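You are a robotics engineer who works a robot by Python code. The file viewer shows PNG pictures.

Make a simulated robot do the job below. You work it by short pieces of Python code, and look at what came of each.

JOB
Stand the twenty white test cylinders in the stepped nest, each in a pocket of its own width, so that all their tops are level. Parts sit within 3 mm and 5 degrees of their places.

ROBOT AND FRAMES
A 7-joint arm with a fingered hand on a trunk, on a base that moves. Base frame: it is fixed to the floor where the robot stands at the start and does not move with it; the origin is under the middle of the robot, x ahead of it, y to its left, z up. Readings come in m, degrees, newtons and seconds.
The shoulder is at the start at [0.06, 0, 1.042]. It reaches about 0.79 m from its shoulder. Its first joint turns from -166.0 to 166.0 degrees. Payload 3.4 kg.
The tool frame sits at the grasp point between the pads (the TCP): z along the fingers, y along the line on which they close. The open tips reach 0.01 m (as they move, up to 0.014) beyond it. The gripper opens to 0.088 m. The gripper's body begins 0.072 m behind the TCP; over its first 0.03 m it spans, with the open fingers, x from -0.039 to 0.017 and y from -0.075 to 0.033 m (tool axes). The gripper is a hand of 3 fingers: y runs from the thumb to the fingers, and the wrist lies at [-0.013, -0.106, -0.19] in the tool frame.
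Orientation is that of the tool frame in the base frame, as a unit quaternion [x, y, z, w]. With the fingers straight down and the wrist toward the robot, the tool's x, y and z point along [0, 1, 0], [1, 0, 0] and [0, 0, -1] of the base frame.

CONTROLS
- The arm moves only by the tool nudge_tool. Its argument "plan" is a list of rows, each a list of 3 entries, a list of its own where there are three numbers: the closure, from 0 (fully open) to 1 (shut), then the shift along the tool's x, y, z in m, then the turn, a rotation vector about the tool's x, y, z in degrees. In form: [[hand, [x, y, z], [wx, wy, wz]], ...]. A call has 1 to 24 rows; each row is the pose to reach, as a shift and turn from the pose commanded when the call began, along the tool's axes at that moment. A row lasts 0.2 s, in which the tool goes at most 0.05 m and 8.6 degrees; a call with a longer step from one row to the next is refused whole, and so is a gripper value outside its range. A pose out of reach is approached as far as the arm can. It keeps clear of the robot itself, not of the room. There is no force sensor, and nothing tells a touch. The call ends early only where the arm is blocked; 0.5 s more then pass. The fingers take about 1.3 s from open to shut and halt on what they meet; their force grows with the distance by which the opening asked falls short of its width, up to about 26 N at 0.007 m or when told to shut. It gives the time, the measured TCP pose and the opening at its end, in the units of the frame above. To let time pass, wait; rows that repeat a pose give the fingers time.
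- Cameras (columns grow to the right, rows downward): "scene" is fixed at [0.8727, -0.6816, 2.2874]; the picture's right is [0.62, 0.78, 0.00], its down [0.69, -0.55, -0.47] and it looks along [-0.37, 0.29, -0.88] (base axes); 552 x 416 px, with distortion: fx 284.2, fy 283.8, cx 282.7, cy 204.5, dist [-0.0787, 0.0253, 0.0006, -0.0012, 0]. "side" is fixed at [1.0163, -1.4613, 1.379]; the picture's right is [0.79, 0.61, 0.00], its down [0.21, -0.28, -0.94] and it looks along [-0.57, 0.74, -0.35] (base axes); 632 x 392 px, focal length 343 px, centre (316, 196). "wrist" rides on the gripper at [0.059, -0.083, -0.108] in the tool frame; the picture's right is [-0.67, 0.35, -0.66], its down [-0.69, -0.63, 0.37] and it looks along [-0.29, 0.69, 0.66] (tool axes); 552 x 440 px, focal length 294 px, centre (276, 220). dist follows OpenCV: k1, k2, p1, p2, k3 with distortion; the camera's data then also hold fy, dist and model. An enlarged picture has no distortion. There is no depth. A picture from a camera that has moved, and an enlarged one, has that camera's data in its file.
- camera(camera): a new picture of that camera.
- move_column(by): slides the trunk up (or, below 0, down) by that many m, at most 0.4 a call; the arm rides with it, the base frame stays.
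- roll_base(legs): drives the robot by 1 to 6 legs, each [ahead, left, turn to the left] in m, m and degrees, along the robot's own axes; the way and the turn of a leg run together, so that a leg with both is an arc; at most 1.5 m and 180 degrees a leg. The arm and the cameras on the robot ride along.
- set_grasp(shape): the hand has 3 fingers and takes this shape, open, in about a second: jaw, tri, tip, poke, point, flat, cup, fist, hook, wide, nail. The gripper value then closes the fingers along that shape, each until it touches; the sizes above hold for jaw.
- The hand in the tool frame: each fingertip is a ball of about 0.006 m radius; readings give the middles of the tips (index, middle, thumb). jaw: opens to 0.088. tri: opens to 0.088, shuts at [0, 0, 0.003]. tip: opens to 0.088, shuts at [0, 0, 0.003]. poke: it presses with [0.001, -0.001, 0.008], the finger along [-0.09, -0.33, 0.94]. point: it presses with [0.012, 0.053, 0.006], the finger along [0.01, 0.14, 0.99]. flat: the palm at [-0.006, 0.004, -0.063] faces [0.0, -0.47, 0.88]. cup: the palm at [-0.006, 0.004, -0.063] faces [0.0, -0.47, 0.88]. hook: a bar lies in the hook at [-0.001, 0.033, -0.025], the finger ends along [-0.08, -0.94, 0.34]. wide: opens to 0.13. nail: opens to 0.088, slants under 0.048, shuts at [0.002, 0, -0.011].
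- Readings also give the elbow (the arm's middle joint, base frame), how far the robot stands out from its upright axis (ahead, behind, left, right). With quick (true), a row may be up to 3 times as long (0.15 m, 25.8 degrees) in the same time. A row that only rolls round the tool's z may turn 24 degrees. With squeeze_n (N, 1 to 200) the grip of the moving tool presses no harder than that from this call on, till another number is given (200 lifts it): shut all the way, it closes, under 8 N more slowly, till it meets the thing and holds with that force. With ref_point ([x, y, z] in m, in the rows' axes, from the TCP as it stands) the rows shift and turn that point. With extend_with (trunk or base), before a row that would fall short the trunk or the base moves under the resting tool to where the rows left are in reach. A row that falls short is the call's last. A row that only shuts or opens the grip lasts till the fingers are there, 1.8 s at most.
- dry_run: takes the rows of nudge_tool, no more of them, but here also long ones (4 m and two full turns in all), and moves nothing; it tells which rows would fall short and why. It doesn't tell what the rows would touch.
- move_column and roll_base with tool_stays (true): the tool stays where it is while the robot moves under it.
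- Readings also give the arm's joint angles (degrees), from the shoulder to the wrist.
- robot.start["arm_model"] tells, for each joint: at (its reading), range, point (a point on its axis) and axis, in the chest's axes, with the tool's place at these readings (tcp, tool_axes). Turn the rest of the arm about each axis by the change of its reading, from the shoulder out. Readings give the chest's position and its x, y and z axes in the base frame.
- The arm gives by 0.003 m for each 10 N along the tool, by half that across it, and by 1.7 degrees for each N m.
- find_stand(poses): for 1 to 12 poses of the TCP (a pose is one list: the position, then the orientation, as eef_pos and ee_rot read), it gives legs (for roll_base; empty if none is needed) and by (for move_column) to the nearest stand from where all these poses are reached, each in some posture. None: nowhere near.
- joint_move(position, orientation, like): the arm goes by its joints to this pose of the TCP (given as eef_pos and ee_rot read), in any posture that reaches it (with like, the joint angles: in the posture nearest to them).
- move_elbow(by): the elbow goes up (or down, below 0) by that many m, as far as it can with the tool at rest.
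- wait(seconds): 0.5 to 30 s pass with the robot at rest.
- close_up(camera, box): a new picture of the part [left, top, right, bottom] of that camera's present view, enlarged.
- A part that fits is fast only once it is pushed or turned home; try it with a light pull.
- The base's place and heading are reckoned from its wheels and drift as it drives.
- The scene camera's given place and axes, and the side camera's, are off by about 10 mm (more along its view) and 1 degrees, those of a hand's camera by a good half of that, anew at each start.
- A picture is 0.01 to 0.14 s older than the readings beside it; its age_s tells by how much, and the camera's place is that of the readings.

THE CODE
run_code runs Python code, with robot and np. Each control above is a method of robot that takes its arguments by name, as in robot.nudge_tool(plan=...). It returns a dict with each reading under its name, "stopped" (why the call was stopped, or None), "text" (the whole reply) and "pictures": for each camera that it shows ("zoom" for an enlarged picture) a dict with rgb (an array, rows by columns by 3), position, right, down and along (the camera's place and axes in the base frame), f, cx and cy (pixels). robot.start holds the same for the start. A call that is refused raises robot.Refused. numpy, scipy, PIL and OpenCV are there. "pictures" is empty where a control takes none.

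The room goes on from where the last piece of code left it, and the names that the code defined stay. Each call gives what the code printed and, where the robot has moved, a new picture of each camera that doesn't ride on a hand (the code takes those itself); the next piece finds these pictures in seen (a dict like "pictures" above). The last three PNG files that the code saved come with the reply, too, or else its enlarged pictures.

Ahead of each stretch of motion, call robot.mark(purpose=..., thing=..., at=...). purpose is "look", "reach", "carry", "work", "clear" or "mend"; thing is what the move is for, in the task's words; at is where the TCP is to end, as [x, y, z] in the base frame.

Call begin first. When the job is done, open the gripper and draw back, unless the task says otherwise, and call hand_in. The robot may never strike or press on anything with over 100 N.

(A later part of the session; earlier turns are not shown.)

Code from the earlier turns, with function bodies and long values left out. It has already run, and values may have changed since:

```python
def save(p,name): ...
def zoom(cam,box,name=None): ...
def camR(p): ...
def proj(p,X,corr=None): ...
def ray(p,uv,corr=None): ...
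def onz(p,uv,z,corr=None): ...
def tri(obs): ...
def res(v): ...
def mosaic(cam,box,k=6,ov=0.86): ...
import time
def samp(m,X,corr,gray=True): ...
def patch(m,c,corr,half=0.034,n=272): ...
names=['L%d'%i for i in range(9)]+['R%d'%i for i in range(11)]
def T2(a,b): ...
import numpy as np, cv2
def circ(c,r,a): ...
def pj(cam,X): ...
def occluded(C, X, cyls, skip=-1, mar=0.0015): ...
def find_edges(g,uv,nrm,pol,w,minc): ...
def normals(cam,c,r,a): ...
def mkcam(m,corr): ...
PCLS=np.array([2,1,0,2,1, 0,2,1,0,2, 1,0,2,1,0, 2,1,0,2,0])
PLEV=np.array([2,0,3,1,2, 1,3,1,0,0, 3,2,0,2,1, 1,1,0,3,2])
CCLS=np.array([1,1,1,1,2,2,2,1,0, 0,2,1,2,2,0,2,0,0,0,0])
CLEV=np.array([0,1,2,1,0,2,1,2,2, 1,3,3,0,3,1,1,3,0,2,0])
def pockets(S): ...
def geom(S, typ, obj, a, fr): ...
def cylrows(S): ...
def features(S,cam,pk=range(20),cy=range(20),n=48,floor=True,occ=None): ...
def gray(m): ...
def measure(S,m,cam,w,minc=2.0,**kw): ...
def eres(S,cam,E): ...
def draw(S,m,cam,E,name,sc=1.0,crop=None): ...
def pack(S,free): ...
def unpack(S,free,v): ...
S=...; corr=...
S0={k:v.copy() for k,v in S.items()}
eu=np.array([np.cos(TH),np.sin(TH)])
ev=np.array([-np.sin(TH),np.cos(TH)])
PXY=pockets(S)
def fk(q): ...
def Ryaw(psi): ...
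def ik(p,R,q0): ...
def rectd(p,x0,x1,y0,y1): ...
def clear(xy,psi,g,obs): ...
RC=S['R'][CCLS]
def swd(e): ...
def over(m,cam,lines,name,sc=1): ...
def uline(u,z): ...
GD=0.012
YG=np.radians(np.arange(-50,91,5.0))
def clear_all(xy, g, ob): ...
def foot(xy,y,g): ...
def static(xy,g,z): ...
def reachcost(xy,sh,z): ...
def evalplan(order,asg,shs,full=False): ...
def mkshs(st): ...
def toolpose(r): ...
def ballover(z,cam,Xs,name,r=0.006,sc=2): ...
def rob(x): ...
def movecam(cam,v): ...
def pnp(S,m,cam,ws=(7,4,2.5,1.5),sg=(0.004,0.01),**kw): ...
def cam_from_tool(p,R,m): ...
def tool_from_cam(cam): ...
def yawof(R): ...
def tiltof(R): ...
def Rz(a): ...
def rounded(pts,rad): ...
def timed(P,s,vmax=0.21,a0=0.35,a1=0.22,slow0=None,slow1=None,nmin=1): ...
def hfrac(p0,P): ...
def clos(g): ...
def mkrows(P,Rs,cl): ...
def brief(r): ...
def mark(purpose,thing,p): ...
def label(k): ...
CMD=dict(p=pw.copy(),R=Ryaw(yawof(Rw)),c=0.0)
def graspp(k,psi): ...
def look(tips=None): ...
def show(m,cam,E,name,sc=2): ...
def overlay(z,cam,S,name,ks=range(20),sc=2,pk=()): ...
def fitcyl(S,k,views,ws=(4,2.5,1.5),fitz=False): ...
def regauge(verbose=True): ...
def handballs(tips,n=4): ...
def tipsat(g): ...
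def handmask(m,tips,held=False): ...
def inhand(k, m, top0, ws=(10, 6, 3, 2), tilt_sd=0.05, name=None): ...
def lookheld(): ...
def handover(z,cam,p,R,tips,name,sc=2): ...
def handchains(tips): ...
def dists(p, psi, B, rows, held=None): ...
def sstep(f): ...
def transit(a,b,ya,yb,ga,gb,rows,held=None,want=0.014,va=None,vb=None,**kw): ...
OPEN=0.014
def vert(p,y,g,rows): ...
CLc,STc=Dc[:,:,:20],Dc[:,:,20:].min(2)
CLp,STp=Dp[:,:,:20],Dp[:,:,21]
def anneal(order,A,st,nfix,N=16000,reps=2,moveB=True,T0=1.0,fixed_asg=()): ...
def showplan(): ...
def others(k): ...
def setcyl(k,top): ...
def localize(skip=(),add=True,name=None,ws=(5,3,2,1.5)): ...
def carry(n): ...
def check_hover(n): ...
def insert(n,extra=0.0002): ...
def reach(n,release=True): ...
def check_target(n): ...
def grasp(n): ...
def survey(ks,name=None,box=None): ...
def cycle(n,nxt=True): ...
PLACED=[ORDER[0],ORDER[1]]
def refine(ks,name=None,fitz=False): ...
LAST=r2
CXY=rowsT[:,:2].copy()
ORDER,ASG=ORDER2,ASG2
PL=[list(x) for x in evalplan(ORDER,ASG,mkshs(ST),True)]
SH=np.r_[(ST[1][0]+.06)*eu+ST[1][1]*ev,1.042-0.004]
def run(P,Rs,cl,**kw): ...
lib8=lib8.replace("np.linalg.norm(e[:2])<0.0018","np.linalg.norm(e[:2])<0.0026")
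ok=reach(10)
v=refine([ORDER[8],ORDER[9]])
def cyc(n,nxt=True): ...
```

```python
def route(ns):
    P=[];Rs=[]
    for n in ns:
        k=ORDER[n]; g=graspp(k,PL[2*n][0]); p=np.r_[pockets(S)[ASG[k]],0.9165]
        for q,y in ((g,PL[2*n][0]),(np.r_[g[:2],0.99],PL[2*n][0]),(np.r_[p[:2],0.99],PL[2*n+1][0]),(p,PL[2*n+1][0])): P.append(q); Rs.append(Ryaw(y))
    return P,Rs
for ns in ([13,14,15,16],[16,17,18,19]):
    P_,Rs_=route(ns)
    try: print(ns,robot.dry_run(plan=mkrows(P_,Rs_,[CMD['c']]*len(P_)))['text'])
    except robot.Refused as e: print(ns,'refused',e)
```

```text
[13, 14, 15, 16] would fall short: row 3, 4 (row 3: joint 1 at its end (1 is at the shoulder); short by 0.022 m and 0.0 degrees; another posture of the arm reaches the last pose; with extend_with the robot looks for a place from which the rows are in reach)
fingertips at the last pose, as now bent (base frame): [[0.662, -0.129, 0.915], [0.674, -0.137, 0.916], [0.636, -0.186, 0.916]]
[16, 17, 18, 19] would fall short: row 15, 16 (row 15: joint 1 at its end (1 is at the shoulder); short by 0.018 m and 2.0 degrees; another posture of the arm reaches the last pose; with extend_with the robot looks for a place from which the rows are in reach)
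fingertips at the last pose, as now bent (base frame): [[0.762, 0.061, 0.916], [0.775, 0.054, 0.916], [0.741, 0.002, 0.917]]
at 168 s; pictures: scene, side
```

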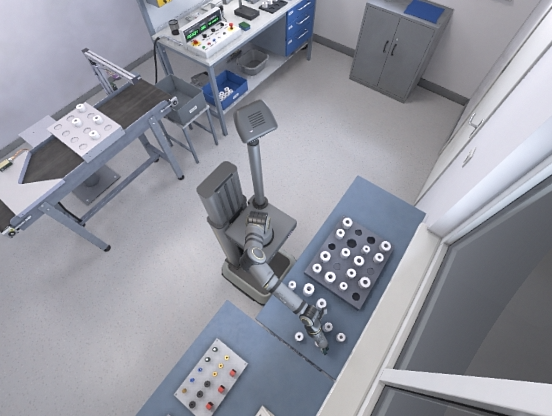

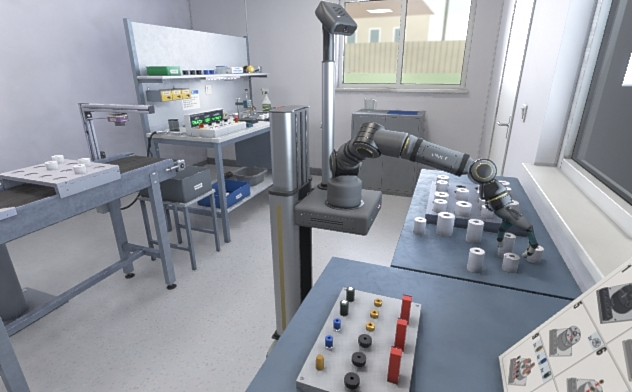

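```python
idx={n_:i for i,n_ in enumerate(names)}
def clr(seq):
    left=np.zeros(20,bool); left[[j for j in range(20) if j not in PLACED]]=True; placed=np.zeros(20,bool); placed[[ASG[j] for j in PLACED]]=True; out=[]
    for nm,y1,i,y2 in seq:
        k=idx[nm]; left[k]=False; j1=int(np.argmin(abs(YG-np.radians(y1)))); j2=int(np.argmin(abs(YG-np.radians(y2))))
        c1=min(CLc[k][j1,left].min() if left.any() else 1,STc[k][j1]); c2=min(CLp[i][j2,placed].min(),STp[i][j2]); placed[i]=True
        w1=np.linalg.norm(np.r_[CXY[k],S0['ctop'][k]-GD]+Ryaw(np.radians(y1))@[-0.0127,-0.1059,-0.19]-SH); w2=np.linalg.norm(np.r_[PXY[i],.9165]+Ryaw(np.radians(y2))@[-0.0127,-0.1059,-0.19]-SH)
        out.append('%s cl %d wd %.3f > %d cl %d wd %.3f'%(nm,c1*1e3,w1,i,c2*1e3,w2))
    return out
def dry(seq,first=True):
    P=[];Rs=[]
    for nm,y1,i,y2 in seq:
        k=idx[nm]; y1,y2=np.radians([y1,y2]); g=graspp(k,y1); p=np.r_[PXY[i],0.9165]
        w=[(g,y1),(np.r_[g[:2],0.99],y1),(np.r_[p[:2],0.99],y2),(p,y2),(p+[0,0,.045],y2)]
        if P: w=[(np.r_[g[:2],0.96],y1)]+w
        for q,y in w: P.append(q); Rs.append(Ryaw(y))
    try: return robot.dry_run(plan=mkrows(P,Rs,[CMD['c']]*len(P)))['text'].split('\n')[0][:150]
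    except robot.Refused as e: return 'refused '+str(e)
t0=time.time()
for seq in ([('R10',-10,8,-15),('R1',-25,6,-30),('R8',-20,17,-10)],[('R10',-10,8,-25),('R1',-35,6,-30),('R8',-20,17,-10)],[('R10',-10,8,-25),('R1',-45,6,-30),('R8',-20,17,-10)],[('R10',-10,8,-25),('R7',-20,2,-30),('R1',-30,6,-30),('R8',-20,17,-10)]):
    print(clr(seq)); print('   ',dry(seq),time.time()-t0)
```

```text
['R10 cl 37 wd 0.492 > 8 cl 13 wd 0.355', 'R1 cl 21 wd 0.288 > 6 cl 14 wd 0.461', 'R8 cl 13 wd 0.531 > 17 cl 14 wd 0.516']
    every row is in reach 0.43495655059814453
['R10 cl 37 wd 0.492 > 8 cl 15 wd 0.370', 'R1 cl 24 wd 0.298 > 6 cl 14 wd 0.461', 'R8 cl 13 wd 0.531 > 17 cl 14 wd 0.516']
    every row is in reach 1.006126880645752
['R10 cl 37 wd 0.492 > 8 cl 15 wd 0.370', 'R1 cl 23 wd 0.311 > 6 cl 14 wd 0.461', 'R8 cl 13 wd 0.531 > 17 cl 14 wd 0.516']
    every row is in reach 1.4271719455718994
['R10 cl 37 wd 0.492 > 8 cl 15 wd 0.370', 'R7 cl 22 wd 0.464 > 2 cl 11 wd 0.355', 'R1 cl 22 wd 0.292 > 6 cl 14 wd 0.461', 'R8 cl 13 wd 0.531 > 17 cl 14 wd 0.516']
    would fall short: row 15, 16, 17, 18, 21, 22, 23 (row 15: joint 1 at its end (1 is at the shoulder); short by 0.041 m and 0.0 degrees; another posture 3.3071706295013428
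at 168 s; pictures: scene, side
```

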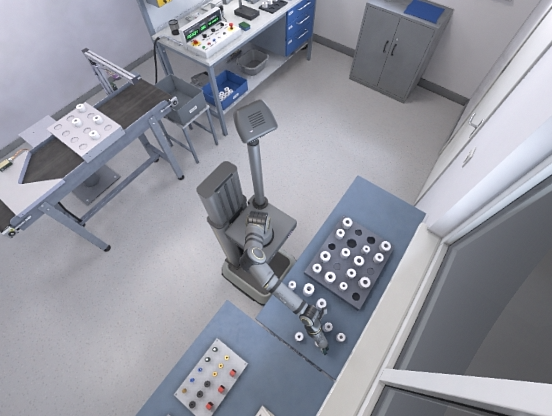

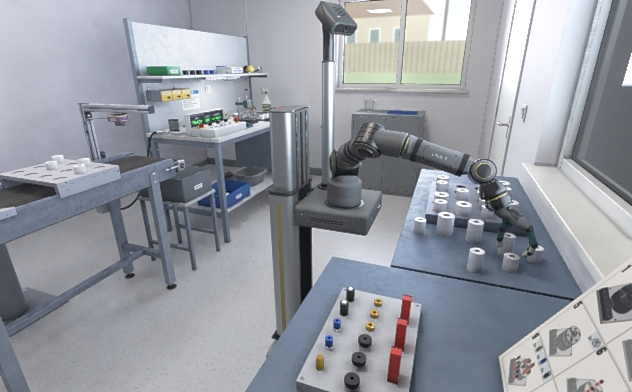

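```python
seq=[('R10',-10,8,-20),('R1',-25,6,-30),('R8',-20,17,-10),('R9',-10,19,5),('R2',20,10,65),('R7',20,2,60),('R0',45,5,45)]
print('\n'.join(clr(seq)))
print(dry(seq[:3])); print(dry(seq[:2]+[seq[4]]))
for j,(nm,y1,i,y2) in enumerate(seq):
    n=13+j; ORDER[n]=idx[nm]; ASG[idx[nm]]=i; PL[2*n][0]=np.radians(y1); PL[2*n+1][0]=np.radians(y2)
assert sorted(ORDER)==list(range(20)) and sorted(ASG.values())==list(range(20)) and all(PCLS[ASG[j]]==CCLS[j] and PLEV[ASG[j]]==CLEV[j] for j in range(20))
print(cyc(13)); print(LAST['elbow'])
```

```text
R10 cl 37 wd 0.492 > 8 cl 14 wd 0.362
R1 cl 21 wd 0.288 > 6 cl 14 wd 0.461
R8 cl 13 wd 0.531 > 17 cl 14 wd 0.516
R9 cl 98 wd 0.437 > 19 cl 15 wd 0.471
R2 cl 43 wd 0.379 > 10 cl 14 wd 0.497
R7 cl 73 wd 0.479 > 2 cl 14 wd 0.296
R0 cl 57 wd 0.278 > 5 cl 5 wd 0.424
every row is in reach
every row is in reach
# 13 R10 -> 8
 gripped: t 170.5 gap 0.0273 top mm [ -1.5  -2.  -11.1] tilt [ 0.16 -0.69] n 132 inl 0.97
 carry rows 16 top 0.999 clear 38/17/8 wrist 0.368-0.494
 t 174.2 gap 0.0274 q [-145.1, -27.0, -114.3, 114.6, -73.5, 59.6, 105.5] chest 1.041
 in hand top mm [ -0.9  -2.3 -11.7] tilt deg [ 0.34 -0.47] {'n': 127, 'med': 0.13, 'inl': 0.98, 'sd': array([0.11, 0.05, 0.15, 0.08, 0.1 ])}
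 loc n 589 med 0.182 inl 0.9 sd [0.09 0.09 0.11] | hand-cmd mm [1.1 0.2 0.1] deg [-0.07 -0.3  -0.2 ]
 foot - pocket mm [1.3 0.9 8.7] lean deg [-0.03  0.41]
 t 175.5 gap 0.0274 rows 4
 loc n 543 med 0.179 inl 0.9 sd [0.07 0.1  0.1 ] | hand-cmd mm [0.1 0.4 0.6] deg [-0.06 -0.29 -0.15]
 seated: top error mm [-0.2  0.1  0.5] lean [-0.12  0.57] slip mm [ 0.  -0.1 -0.1] 0.98
 reach R1 rows 10 top 0.978 clear 4/19/15 wrist 0.297-0.366
 released, gap 0.0497 t 176.9
 t 179.5 gap 0.0647 q [-107.2, 7.4, -116.7, 131.8, -33.8, 23.4, 61.6] chest 1.0407
 loc n 494 med 0.127 inl 0.97 sd [0.12 0.19 0.11] | hand-cmd mm [0.7 0.  0.8] deg [ 0.09 -0.15 -0.14]
 target shift mm [0.1 0. ] [(70, 0.09)]
 seated, error mm: R5 [-0.9 -0.3 -0. ]; R10 [-0.6 -0.5 -0.1]
True
[0.3817, -0.3805, 1.3028]
at 180 s; pictures: scene, side, b.png, a.png
```

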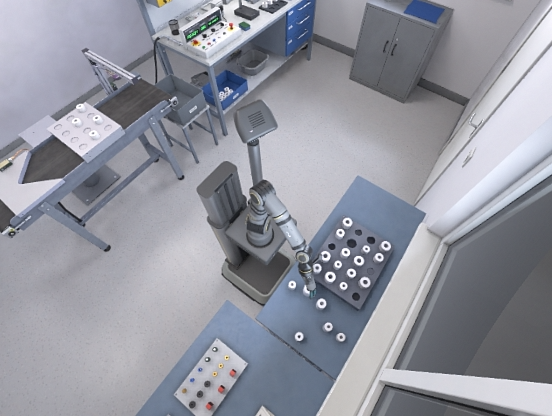

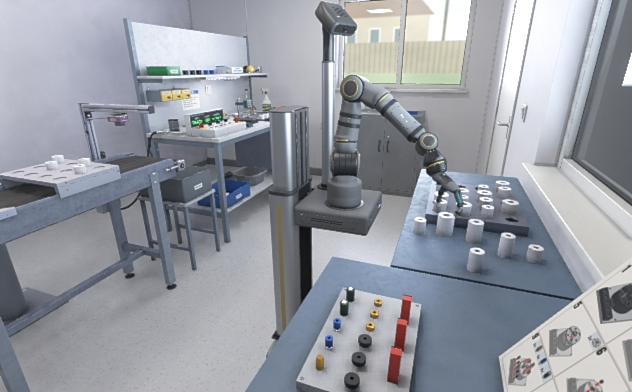

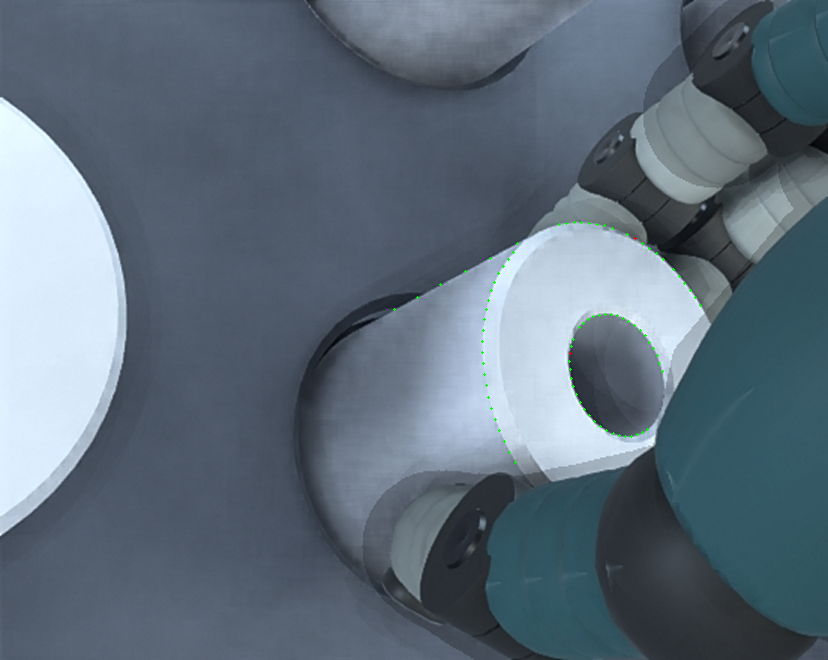

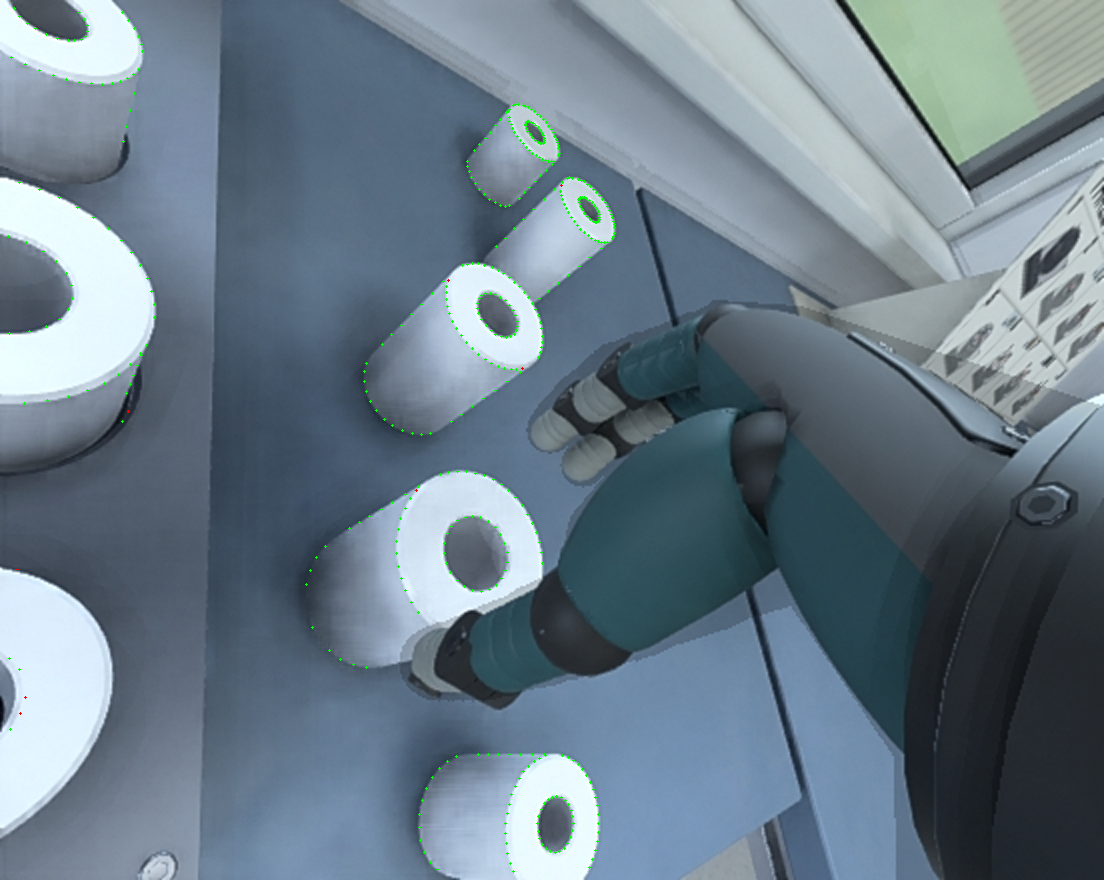

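```python
print(cyc(14)); print(LAST['elbow'])
zs=zoom('side',[490,205,595,270]); handover(zs,mkcam(zs,corr['side']),CMD['p'],CMD['R'],LAST['fingertips'],'c.png')
zc=zoom('scene',[300,300,392,369]); handover(zc,mkcam(zc,corr['scene']),CMD['p'],CMD['R'],LAST['fingertips'],'b.png')
```

```text
# 14 R1 -> 6
 gripped: t 182.3 gap 0.0431 top mm [ -2.1  -0.6 -11.7] tilt [-0.12 -0.11] n 121 inl 0.98
 carry rows 15 top 1.023 clear 27/16/8 wrist 0.290-0.474
 t 186.5 gap 0.0414 q [-81.3, 45.5, -59.9, 84.3, 2.0, 61.0, 78.9] chest 1.0409
 in hand top mm [ -2.6  -0.6 -11.5] tilt deg [ 1.7 -0.1] {'n': 116, 'med': 0.12, 'inl': 1.0, 'sd': array([0.12, 0.05, 0.15, 0.05, 0.08])}
 loc n 722 med 0.158 inl 0.93 sd [0.13 0.12 0.11] | hand-cmd mm [ 0.6 -0.5 -0.6] deg [-0.07 -0.09 -0.01]
 foot - pocket mm [1.5 0.9 7.2] lean deg [0.85 1.45]
 t 188.3 gap 0.041 rows 7
 loc n 643 med 0.154 inl 0.96 sd [0.1  0.1  0.08] | hand-cmd mm [-0.6 -1.   0.2] deg [-0.18 -0.38  0.04]
 seated: top error mm [-1.  -1.2 -0.2] lean [0.88 0.14] slip mm [-0.4  0.2  0.5] 1.0
 reach R8 rows 16 top 0.970 clear 5/14/15 wrist 0.447-0.535
 released, gap 0.0654 t 189.5
 t 193.7 gap 0.0499 q [-1.0, 55.5, -32.4, 56.1, 17.5, 38.4, 15.7] chest 1.0405
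 loc n 122 med 0.094 inl 0.95 sd [0.6  0.54 0.34] | hand-cmd mm [0.5 0.6 1.1] deg [ 0.01 -0.1  -0.3 ]
 target shift mm [-0.  0.] [(70, 0.11)]
 seated, error mm: R10 [-0.6 -0.5 -0.1]; R1 [-0.8 -0.4 -0.1]
True
[0.5902, -0.3603, 1.1644]
at 194 s; pictures: scene, side, a.png, c.png, b.png
```

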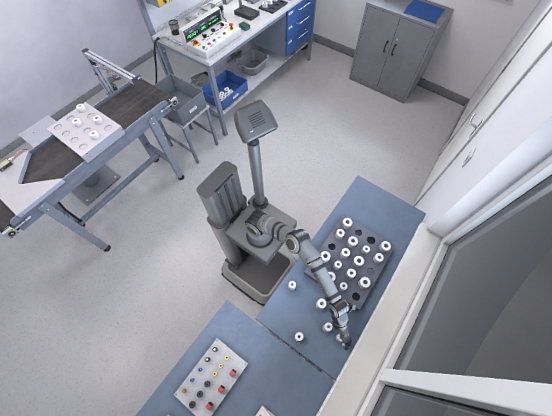

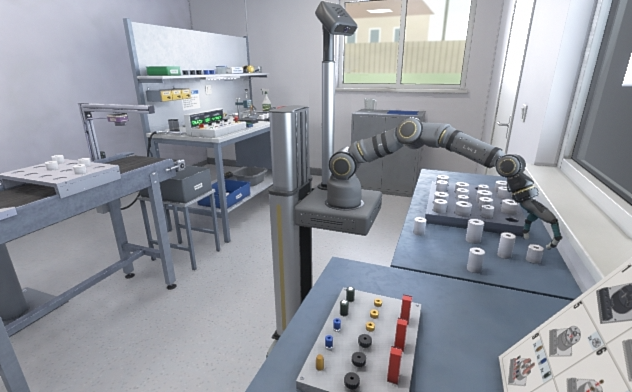

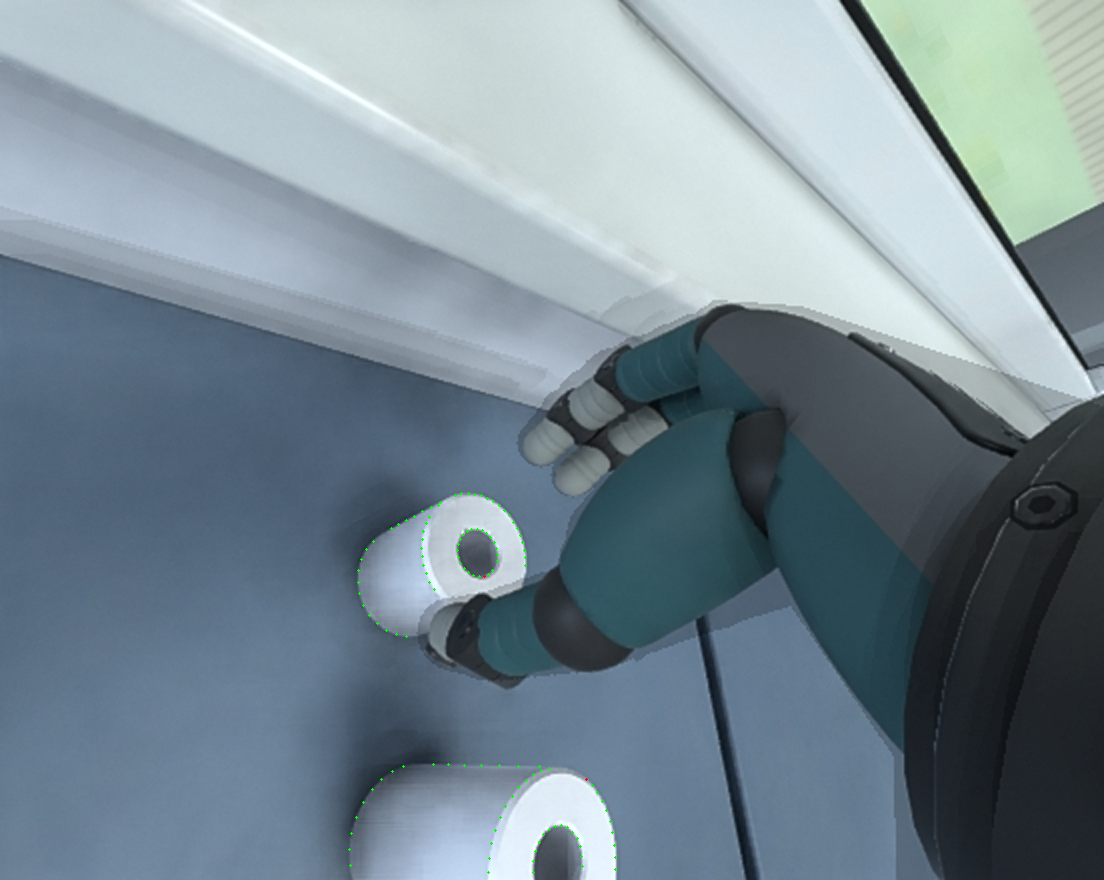

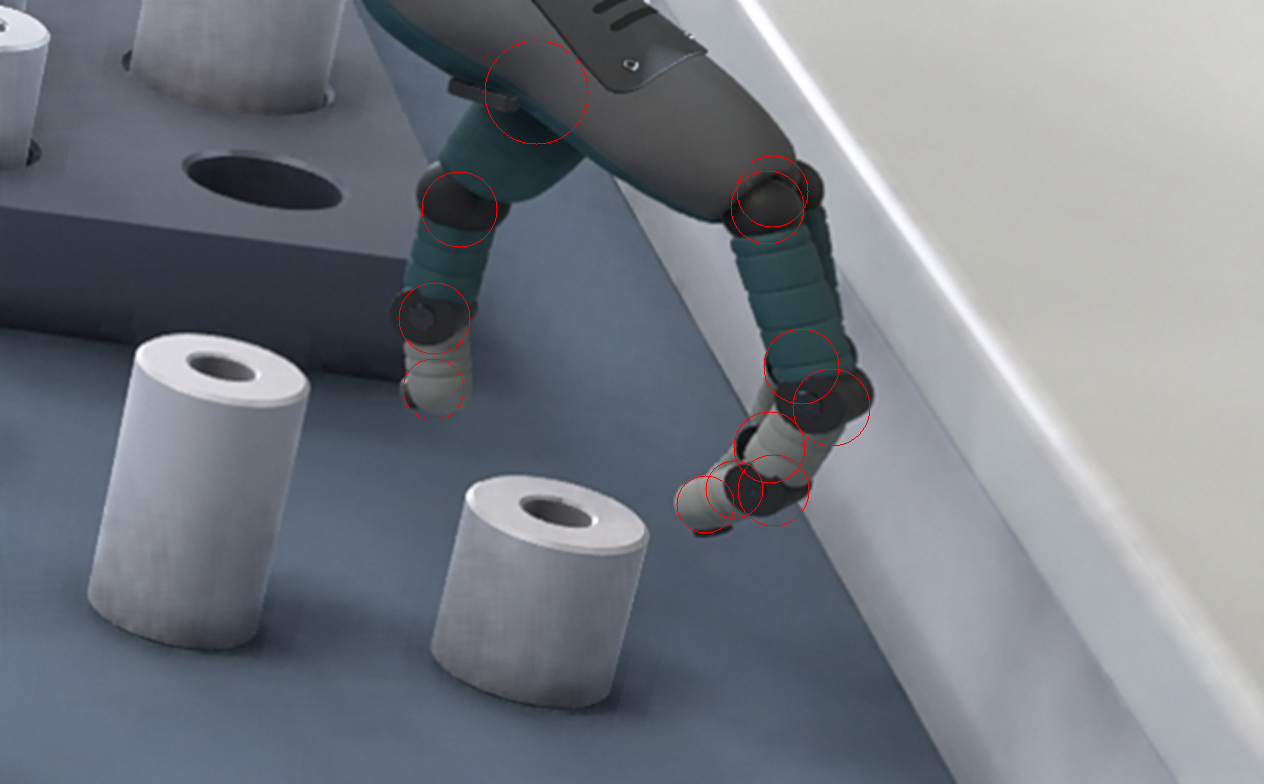

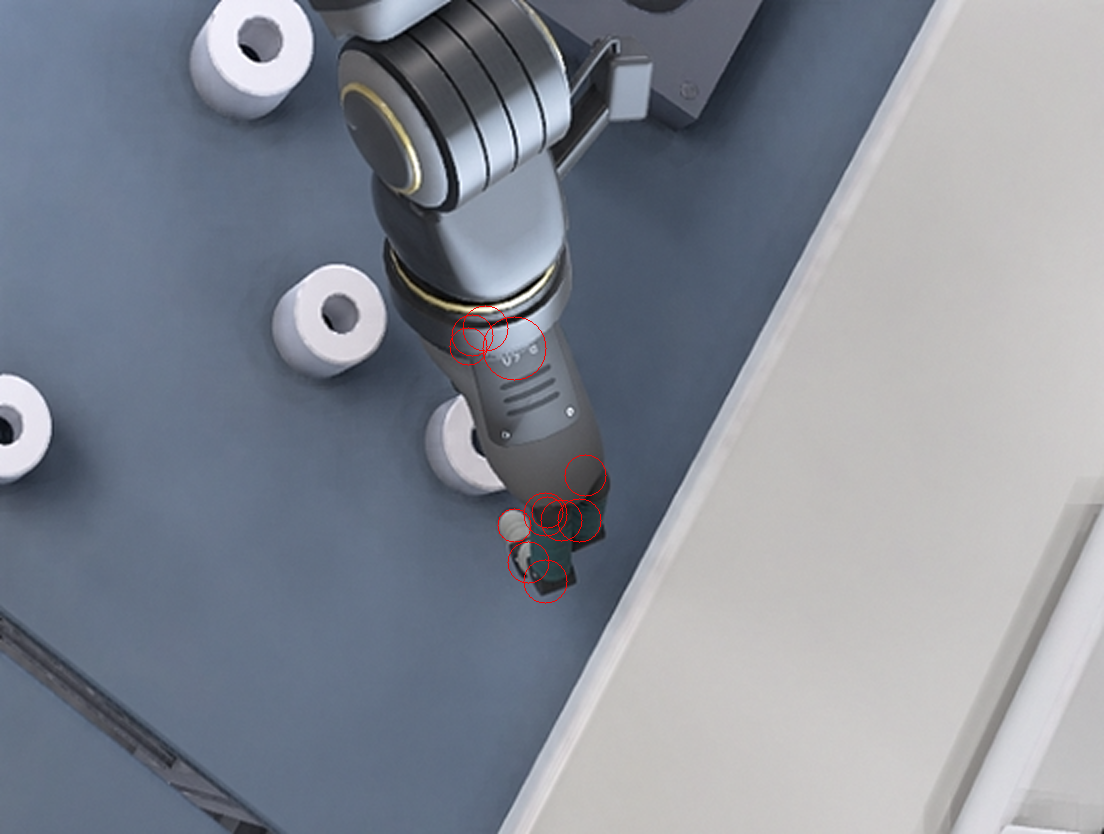

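```python
print(cyc(15) and cyc(16)); print(LAST['elbow'])
for s_ in ([('R2',20,10,65),('R7',20,2,60),('R0',50,5,60)],[('R2',20,10,65),('R7',20,2,60),('R0',50,5,65)],[('R2',20,10,65),('R0',50,5,60),('R7',20,2,60)]):
    print(clr(s_),dry(s_))
```

```text
# 15 R8 -> 17
 gripped: t 196.5 gap 0.0282 top mm [ -2.2  -0.4 -11.9] tilt [ 0.13 -0.76] n 120 inl 0.97
 carry rows 15 top 0.991 clear 20/15/8 wrist 0.513-0.534
 t 200.0 gap 0.0282 q [-45.4, 52.3, -41.7, 64.7, 5.4, 45.2, 47.7] chest 1.0399
 in hand top mm [ -1.9  -0.5 -12.1] tilt deg [-0.98 -0.68] {'n': 125, 'med': 0.12, 'inl': 0.98, 'sd': array([0.12, 0.05, 0.17, 0.08, 0.11])}
 loc n 281 med 0.126 inl 0.94 sd [0.23 0.1  0.13] | hand-cmd mm [-1.6  0.3 -0.9] deg [-0.14 -0.16 -0.08]
 foot - pocket mm [-1.8 -0.2  7.3] lean deg [-0.68 -0.99]
 t 201.5 gap 0.0282 rows 4
 loc n 212 med 0.115 inl 0.97 sd [0.23 0.11 0.14] | hand-cmd mm [-0.2  0.1  0.2] deg [-0.13 -0.24 -0.19]
 seated: top error mm [ 0.4 -0.1  0.2] lean [ 0.28 -0.1 ] slip mm [-0.1  0.2  0.3] 0.98
 reach R9 rows 16 top 0.970 clear 6/17/15 wrist 0.422-0.519
 released, gap 0.0494 t 202.8
 t 206.5 gap 0.0497 q [19.9, 28.8, -21.6, 93.6, 38.0, 26.4, -38.8] chest 1.0406
 loc n 164 med 0.093 inl 0.99 sd [0.39 0.53 0.28] | hand-cmd mm [-0.4 -0.5  0.6] deg [-0.02 -0.31 -0.1 ]
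 target shift mm [0. 0.] [(72, 0.1)]
 seated, error mm: R1 [-0.6 -1.2  1.8] ??? [(74, 0.08), (16, 0.1), (7, 0.64)]; R8 [ 0.   0.1 -0. ]
# 16 R9 -> 19
 gripped: t 209.1 gap 0.0295 top mm [ -2.1  -0.  -11.7] tilt [ 0.18 -0.9 ] n 127 inl 0.96
 carry rows 14 top 0.991 clear 98/20/8 wrist 0.437-0.480
 t 212.4 gap 0.028 q [-21.1, 36.1, -27.2, 81.4, 13.4, 29.6, 5.8] chest 1.0412
 in hand top mm [ -2.1  -0.1 -11.5] tilt deg [-0.19 -1.1 ] {'n': 130, 'med': 0.14, 'inl': 0.98, 'sd': array([0.13, 0.05, 0.17, 0.06, 0.09])}
 loc n 195 med 0.113 inl 0.96 sd [0.32 0.16 0.19] | hand-cmd mm [-0.7 -0.6  0.3] deg [ 0.08 -0.08 -0.32]
 foot - pocket mm [-0.8 -0.9  8.2] lean deg [-1.  -0.2]
 t 214.2 gap 0.0277 rows 6
 loc n 140 med 0.083 inl 0.99 sd [0.24 0.15 0.17] | hand-cmd mm [-0.2  0.3  0.5] deg [-0.1  -0.25 -0.33]
 seated: top error mm [-0.   0.7  0. ] lean [ 0.73 -0.97] slip mm [0.2 0.  0.2] 0.96
 reach R2 rows 9 top 0.962 clear 6/11/15 wrist 0.385-0.474
 released, gap 0.0495 t 215.5
 t 217.8 gap 0.0568 q [16.2, 14.7, -5.9, 110.1, 39.8, 25.8, -56.8] chest 1.0412
 loc n 279 med 0.166 inl 0.92 sd [0.23 0.29 0.21] | hand-cmd mm [-0.8  1.3  0.7] deg [ 0.   -0.31 -0.15]
 target shift mm [0.  0.1] [(68, 0.1)]
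 seated, error mm: R8 [ 0.   0.1 -0. ]; R9 [ 0.   0.3 -0. ]
True
[0.466, -0.4146, 1.2831]
['R2 cl 43 wd 0.379 > 10 cl 14 wd 0.497', 'R7 cl 73 wd 0.479 > 2 cl 14 wd 0.296', 'R0 cl 55 wd 0.287 > 5 cl 14 wd 0.428'] every row is in reach
['R2 cl 43 wd 0.379 > 10 cl 14 wd 0.497', 'R7 cl 73 wd 0.479 > 2 cl 14 wd 0.296', 'R0 cl 55 wd 0.287 > 5 cl 18 wd 0.431'] every row is in reach
['R2 cl 43 wd 0.379 > 10 cl 14 wd 0.497', 'R0 cl 55 wd 0.287 > 5 cl 14 wd 0.428', 'R7 cl 73 wd 0.479 > 2 cl 14 wd 0.296'] every row is in reach
at 218 s; pictures: scene, side, b.png, a.png
```

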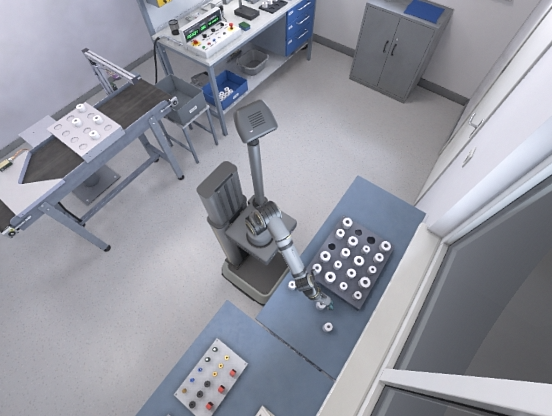

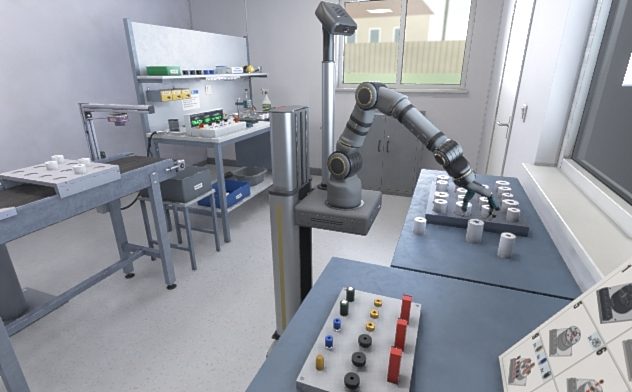

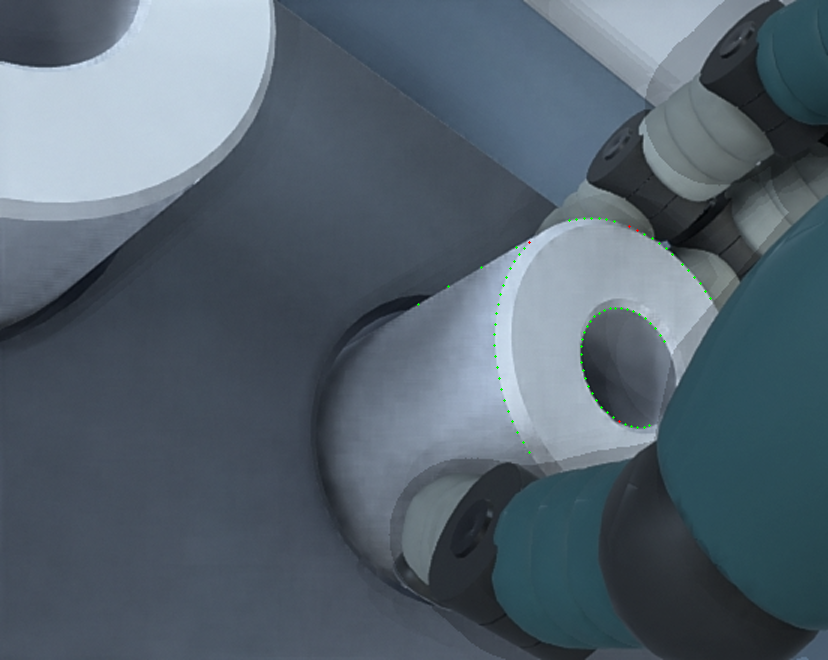

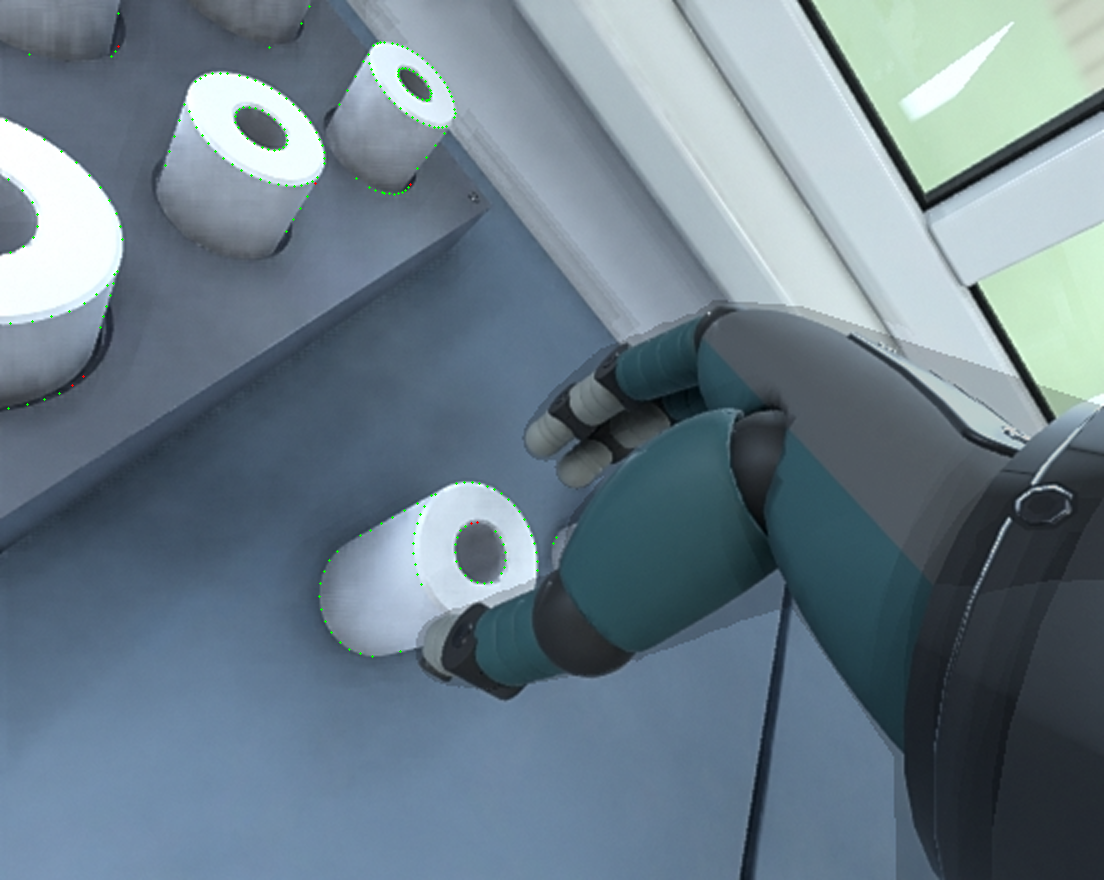

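```python
PL[2*18][0]=np.radians(30); PL[2*19][0]=np.radians(50); PL[2*19+1][0]=np.radians(65)
print(dry([('R2',20,10,65),('R7',30,2,60),('R0',50,5,65)]))
print(cyc(17)); print(LAST['elbow'])
```

```text
every row is in reach
# 17 R2 -> 10
 gripped: t 220.6 gap 0.0359 top mm [ -1.2   0.1 -12. ] tilt [ 0.4  -0.44] n 138 inl 0.98
 carry rows 17 top 1.014 clear 45/16/8 wrist 0.380-0.506
 t 224.8 gap 0.0351 q [-23.2, 38.6, 6.2, 71.9, 15.1, 35.7, -31.4] chest 1.0411
 in hand top mm [ -1.   -0.2 -11.9] tilt deg [ 0.6 -0.3] {'n': 139, 'med': 0.13, 'inl': 1.0, 'sd': array([0.1 , 0.04, 0.14, 0.05, 0.07])}
 loc n 211 med 0.127 inl 0.93 sd [0.27 0.47 0.23] | hand-cmd mm [-0.6  0.2 -0.5] deg [-0.31 -0.23 -0.27]
 foot - pocket mm [-0.8 -0.   7.4] lean deg [-0.44 -0.33]
 t 226.7 gap 0.0351 rows 7
 loc n 192 med 0.164 inl 0.95 sd [0.19 0.47 0.2 ] | hand-cmd mm [-0.5 -0.3 -0.3] deg [-0.01 -0.05 -0.27]
 seated: top error mm [-0.  -0.3 -0.3] lean [-0.04  0.24] slip mm [-0.2  0.2  0.1] 1.0
 reach R7 rows 17 top 0.978 clear 6/16/15 wrist 0.449-0.499
 released, gap 0.0571 t 228.0
 t 231.8 gap 0.0501 q [27.3, 38.4, -0.6, 74.1, 35.9, 43.9, -62.8] chest 1.0412
 loc n 79 med 0.093 inl 0.91 sd [0.85 0.66 0.49] | hand-cmd mm [-0.2 -1.   1.4] deg [-0.   -0.11  0.2 ]
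 target shift mm [-0.  0.] [(75, 0.09)]
 seated, error mm: R9 [0.  0.3 0. ]; R2 [-0.3 -0.1 -0.7]
True
[0.5485, -0.4482, 1.2231]
at 232 s; pictures: scene, side, b.png, a.png
```

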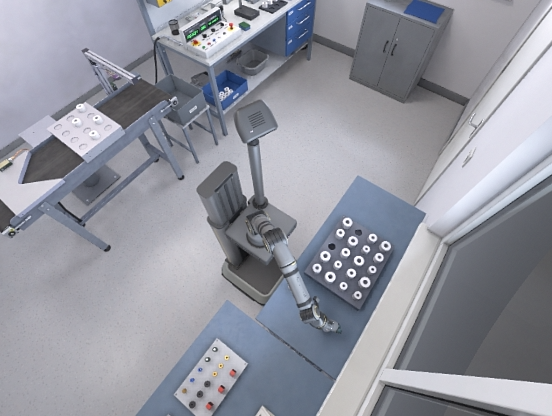

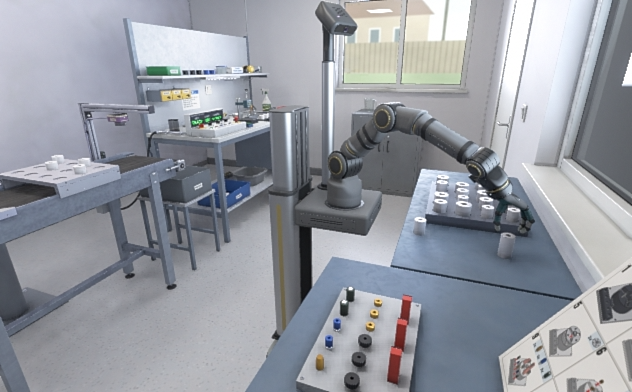

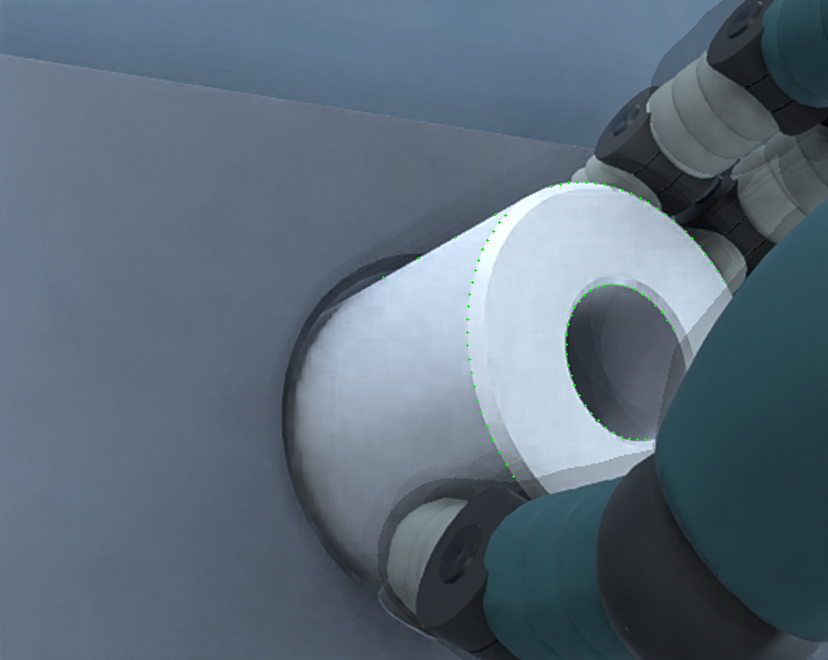

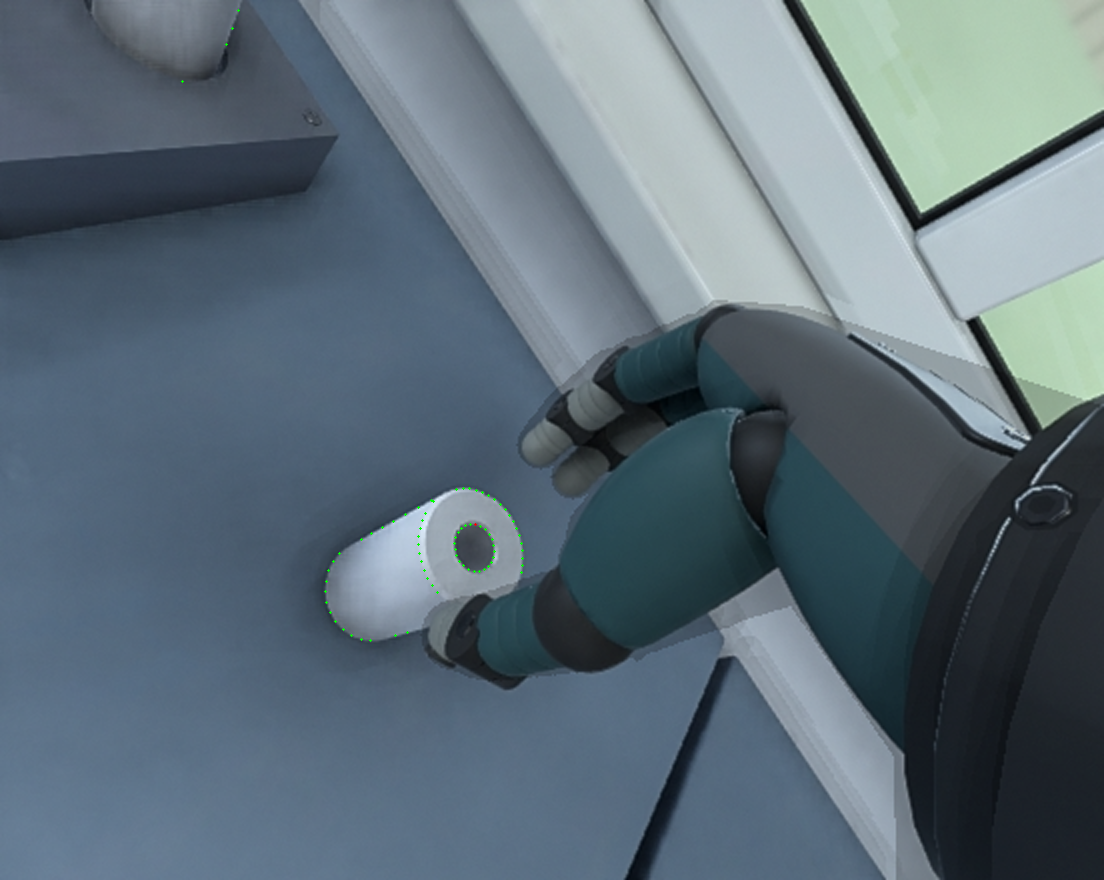

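```python
print(cyc(18)); print(LAST['elbow']); print(dry([('R0',50,5,65)]))
```

```text
# 18 R7 -> 2
 gripped: t 234.4 gap 0.0301 top mm [ -2.   -0.5 -12.2] tilt [ 0.08 -0.7 ] n 134 inl 0.99
 carry rows 16 top 1.014 clear 77/18/8 wrist 0.308-0.493
 t 238.3 gap 0.0288 q [2.6, -3.4, 18.5, 129.8, 42.7, 25.5, -62.1] chest 1.041
 in hand top mm [ -2.   -0.2 -12.1] tilt deg [ 0.35 -0.72] {'n': 136, 'med': 0.11, 'inl': 1.0, 'sd': array([0.13, 0.06, 0.17, 0.05, 0.08])}
 loc n 668 med 0.144 inl 0.94 sd [0.12 0.15 0.13] | hand-cmd mm [-0.3  0.9 -2.2] deg [-0.12 -0.4  -0.18]
 foot - pocket mm [-0.1  1.1  5.7] lean deg [-0.26 -0.56]
 t 240.1 gap 0.0288 rows 7
 loc n 563 med 0.155 inl 0.94 sd [0.12 0.14 0.11] | hand-cmd mm [ 0.   0.1 -0.3] deg [-0.26 -0.28 -0.17]
 seated: top error mm [ 0.5 -0.3  0.8] lean [ 0.11 -0.05] slip mm [-0.1  0.2  0.3] 1.0
 reach R0 rows 12 top 0.970 clear 7/18/15 wrist 0.276-0.302
 released, gap 0.0494 t 241.5
 t 244.9 gap 0.0495 q [22.9, -0.6, -19.9, 132.6, 49.5, 50.2, -110.0] chest 1.041
 loc n 763 med 0.162 inl 0.9 sd [0.2  0.17 0.25] | hand-cmd mm [ 1.  -1.2  0.3] deg [ 0.09 -0.14 -0.18]
 target shift mm [-0. -0.] [(73, 0.06)]
 seated, error mm: R2 [-0.2 -0.5  0. ]; R7 [-0.1 -0.6 -0.1]
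True
[0.3931, -0.4272, 1.3023]
every row is in reach
at 245 s; pictures: scene, side, b.png, a.png
```

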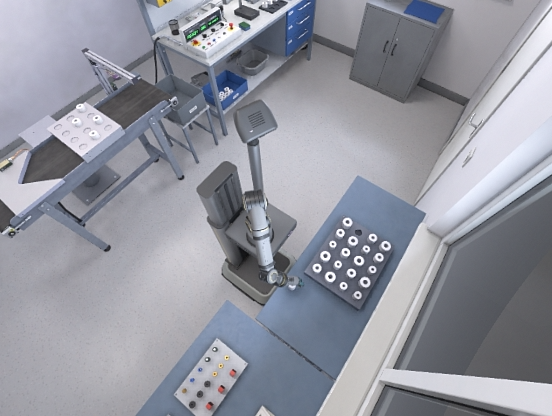

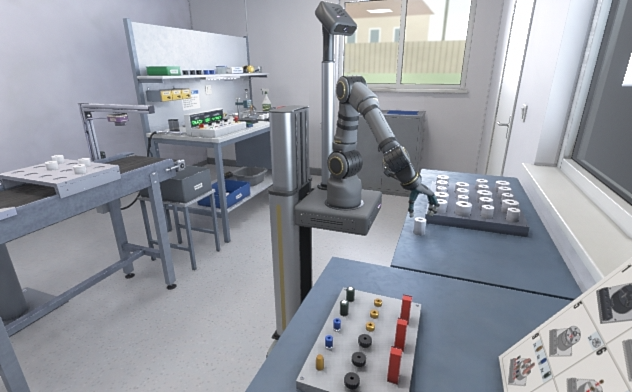

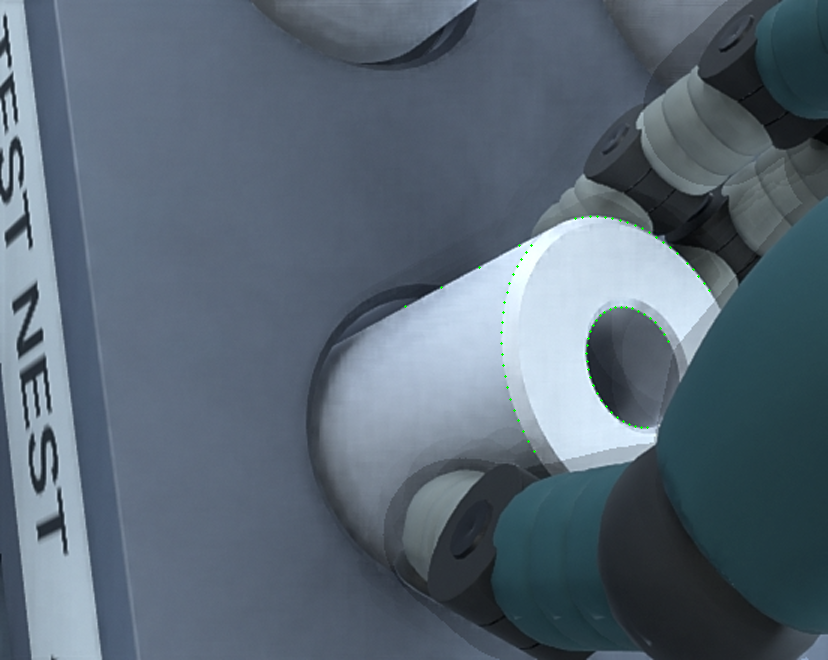

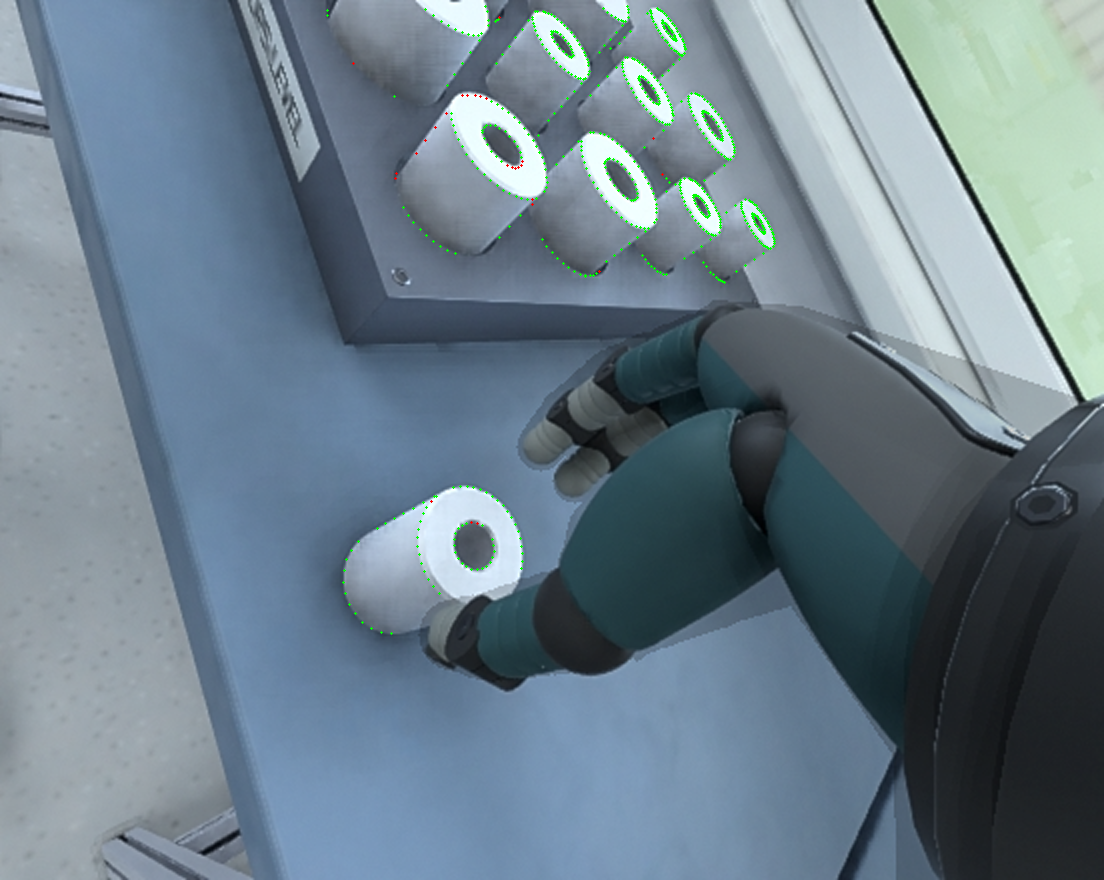

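```python
ok=cycle(19,nxt=False); print(ok)
if ok:
    k=ORDER[19]; a=CMD['p'].copy(); ga=2*RC[k]+OPEN; b=np.r_[0.51*eu-0.22*ev,1.09]; y0=yawof(CMD['R'])
    P=timed(*rounded([a,a+[0,0,0.09],b],[(0.05,0.1)])); fr=hfrac(a,P); Y=y0+(np.radians(55)-y0)*sstep(fr)
    cl=[clos(ga) if p[2]<0.975 else 0.0 for p in P]
    print([int(1000*dists(p,y,handballs(tipsat(ga if c else .088)),cylrows(S)).min()) for p,y,c in zip(P,Y,cl)])
    mark('clear',label(k),b)
    r=run(np.vstack([a,P]),[CMD['R']]+[Ryaw(y) for y in Y],[clos(ga)]+cl); brief(r)
    PLACED.append(k)
```

```text
# 19 R0 -> 5
 gripped: t 247.5 gap 0.0294 top mm [ -1.   -0.7 -13. ] tilt [-0.56 -0.67] n 136 inl 0.99
 carry rows 18 top 0.997 clear 59/16/8 wrist 0.286-0.438
 t 252.4 gap 0.028 q [-18.5, 26.5, 16.4, 95.4, 8.0, 23.6, -23.9] chest 1.041
 in hand top mm [ -1.6  -1.9 -12.7] tilt deg [-0.5   0.71] {'n': 134, 'med': 0.12, 'inl': 1.0, 'sd': array([0.11, 0.05, 0.16, 0.06, 0.09])}
 loc n 267 med 0.114 inl 0.97 sd [0.11 0.36 0.17] | hand-cmd mm [ 1.   0.1 -0.8] deg [-0.12 -0.2  -0.22]
 foot - pocket mm [ 1.6 -0.1  7. ] lean deg [0.95 0.31]
 t 253.9 gap 0.028 rows 5
 loc n 195 med 0.115 inl 0.94 sd [0.12 0.34 0.17] | hand-cmd mm [-0.2  0.5  0.1] deg [-0.08 -0.07 -0.14]
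 seated: top error mm [0.7 1.3 0.1] lean [-1.22 -0.52] slip mm [-0.6  1.3  0.2] 1.0
True
[6, 13, 49, 74, 98, 117, 131, 142, 149, 152]
t 258.0 eef [0.5513, -0.073, 1.0922] gap 0.0806 q [-23.4, -15.1, 17.1, 114.1, 3.8, 43.6, 0.7] chest z 1.041 tips [[0.005, 0.0492, 0.0016], [-0.009, 0.0503, 0.0028], [0.0005, -0.05, 0.0013]]
at 258 s; pictures: scene, side, b.png, a.png
```

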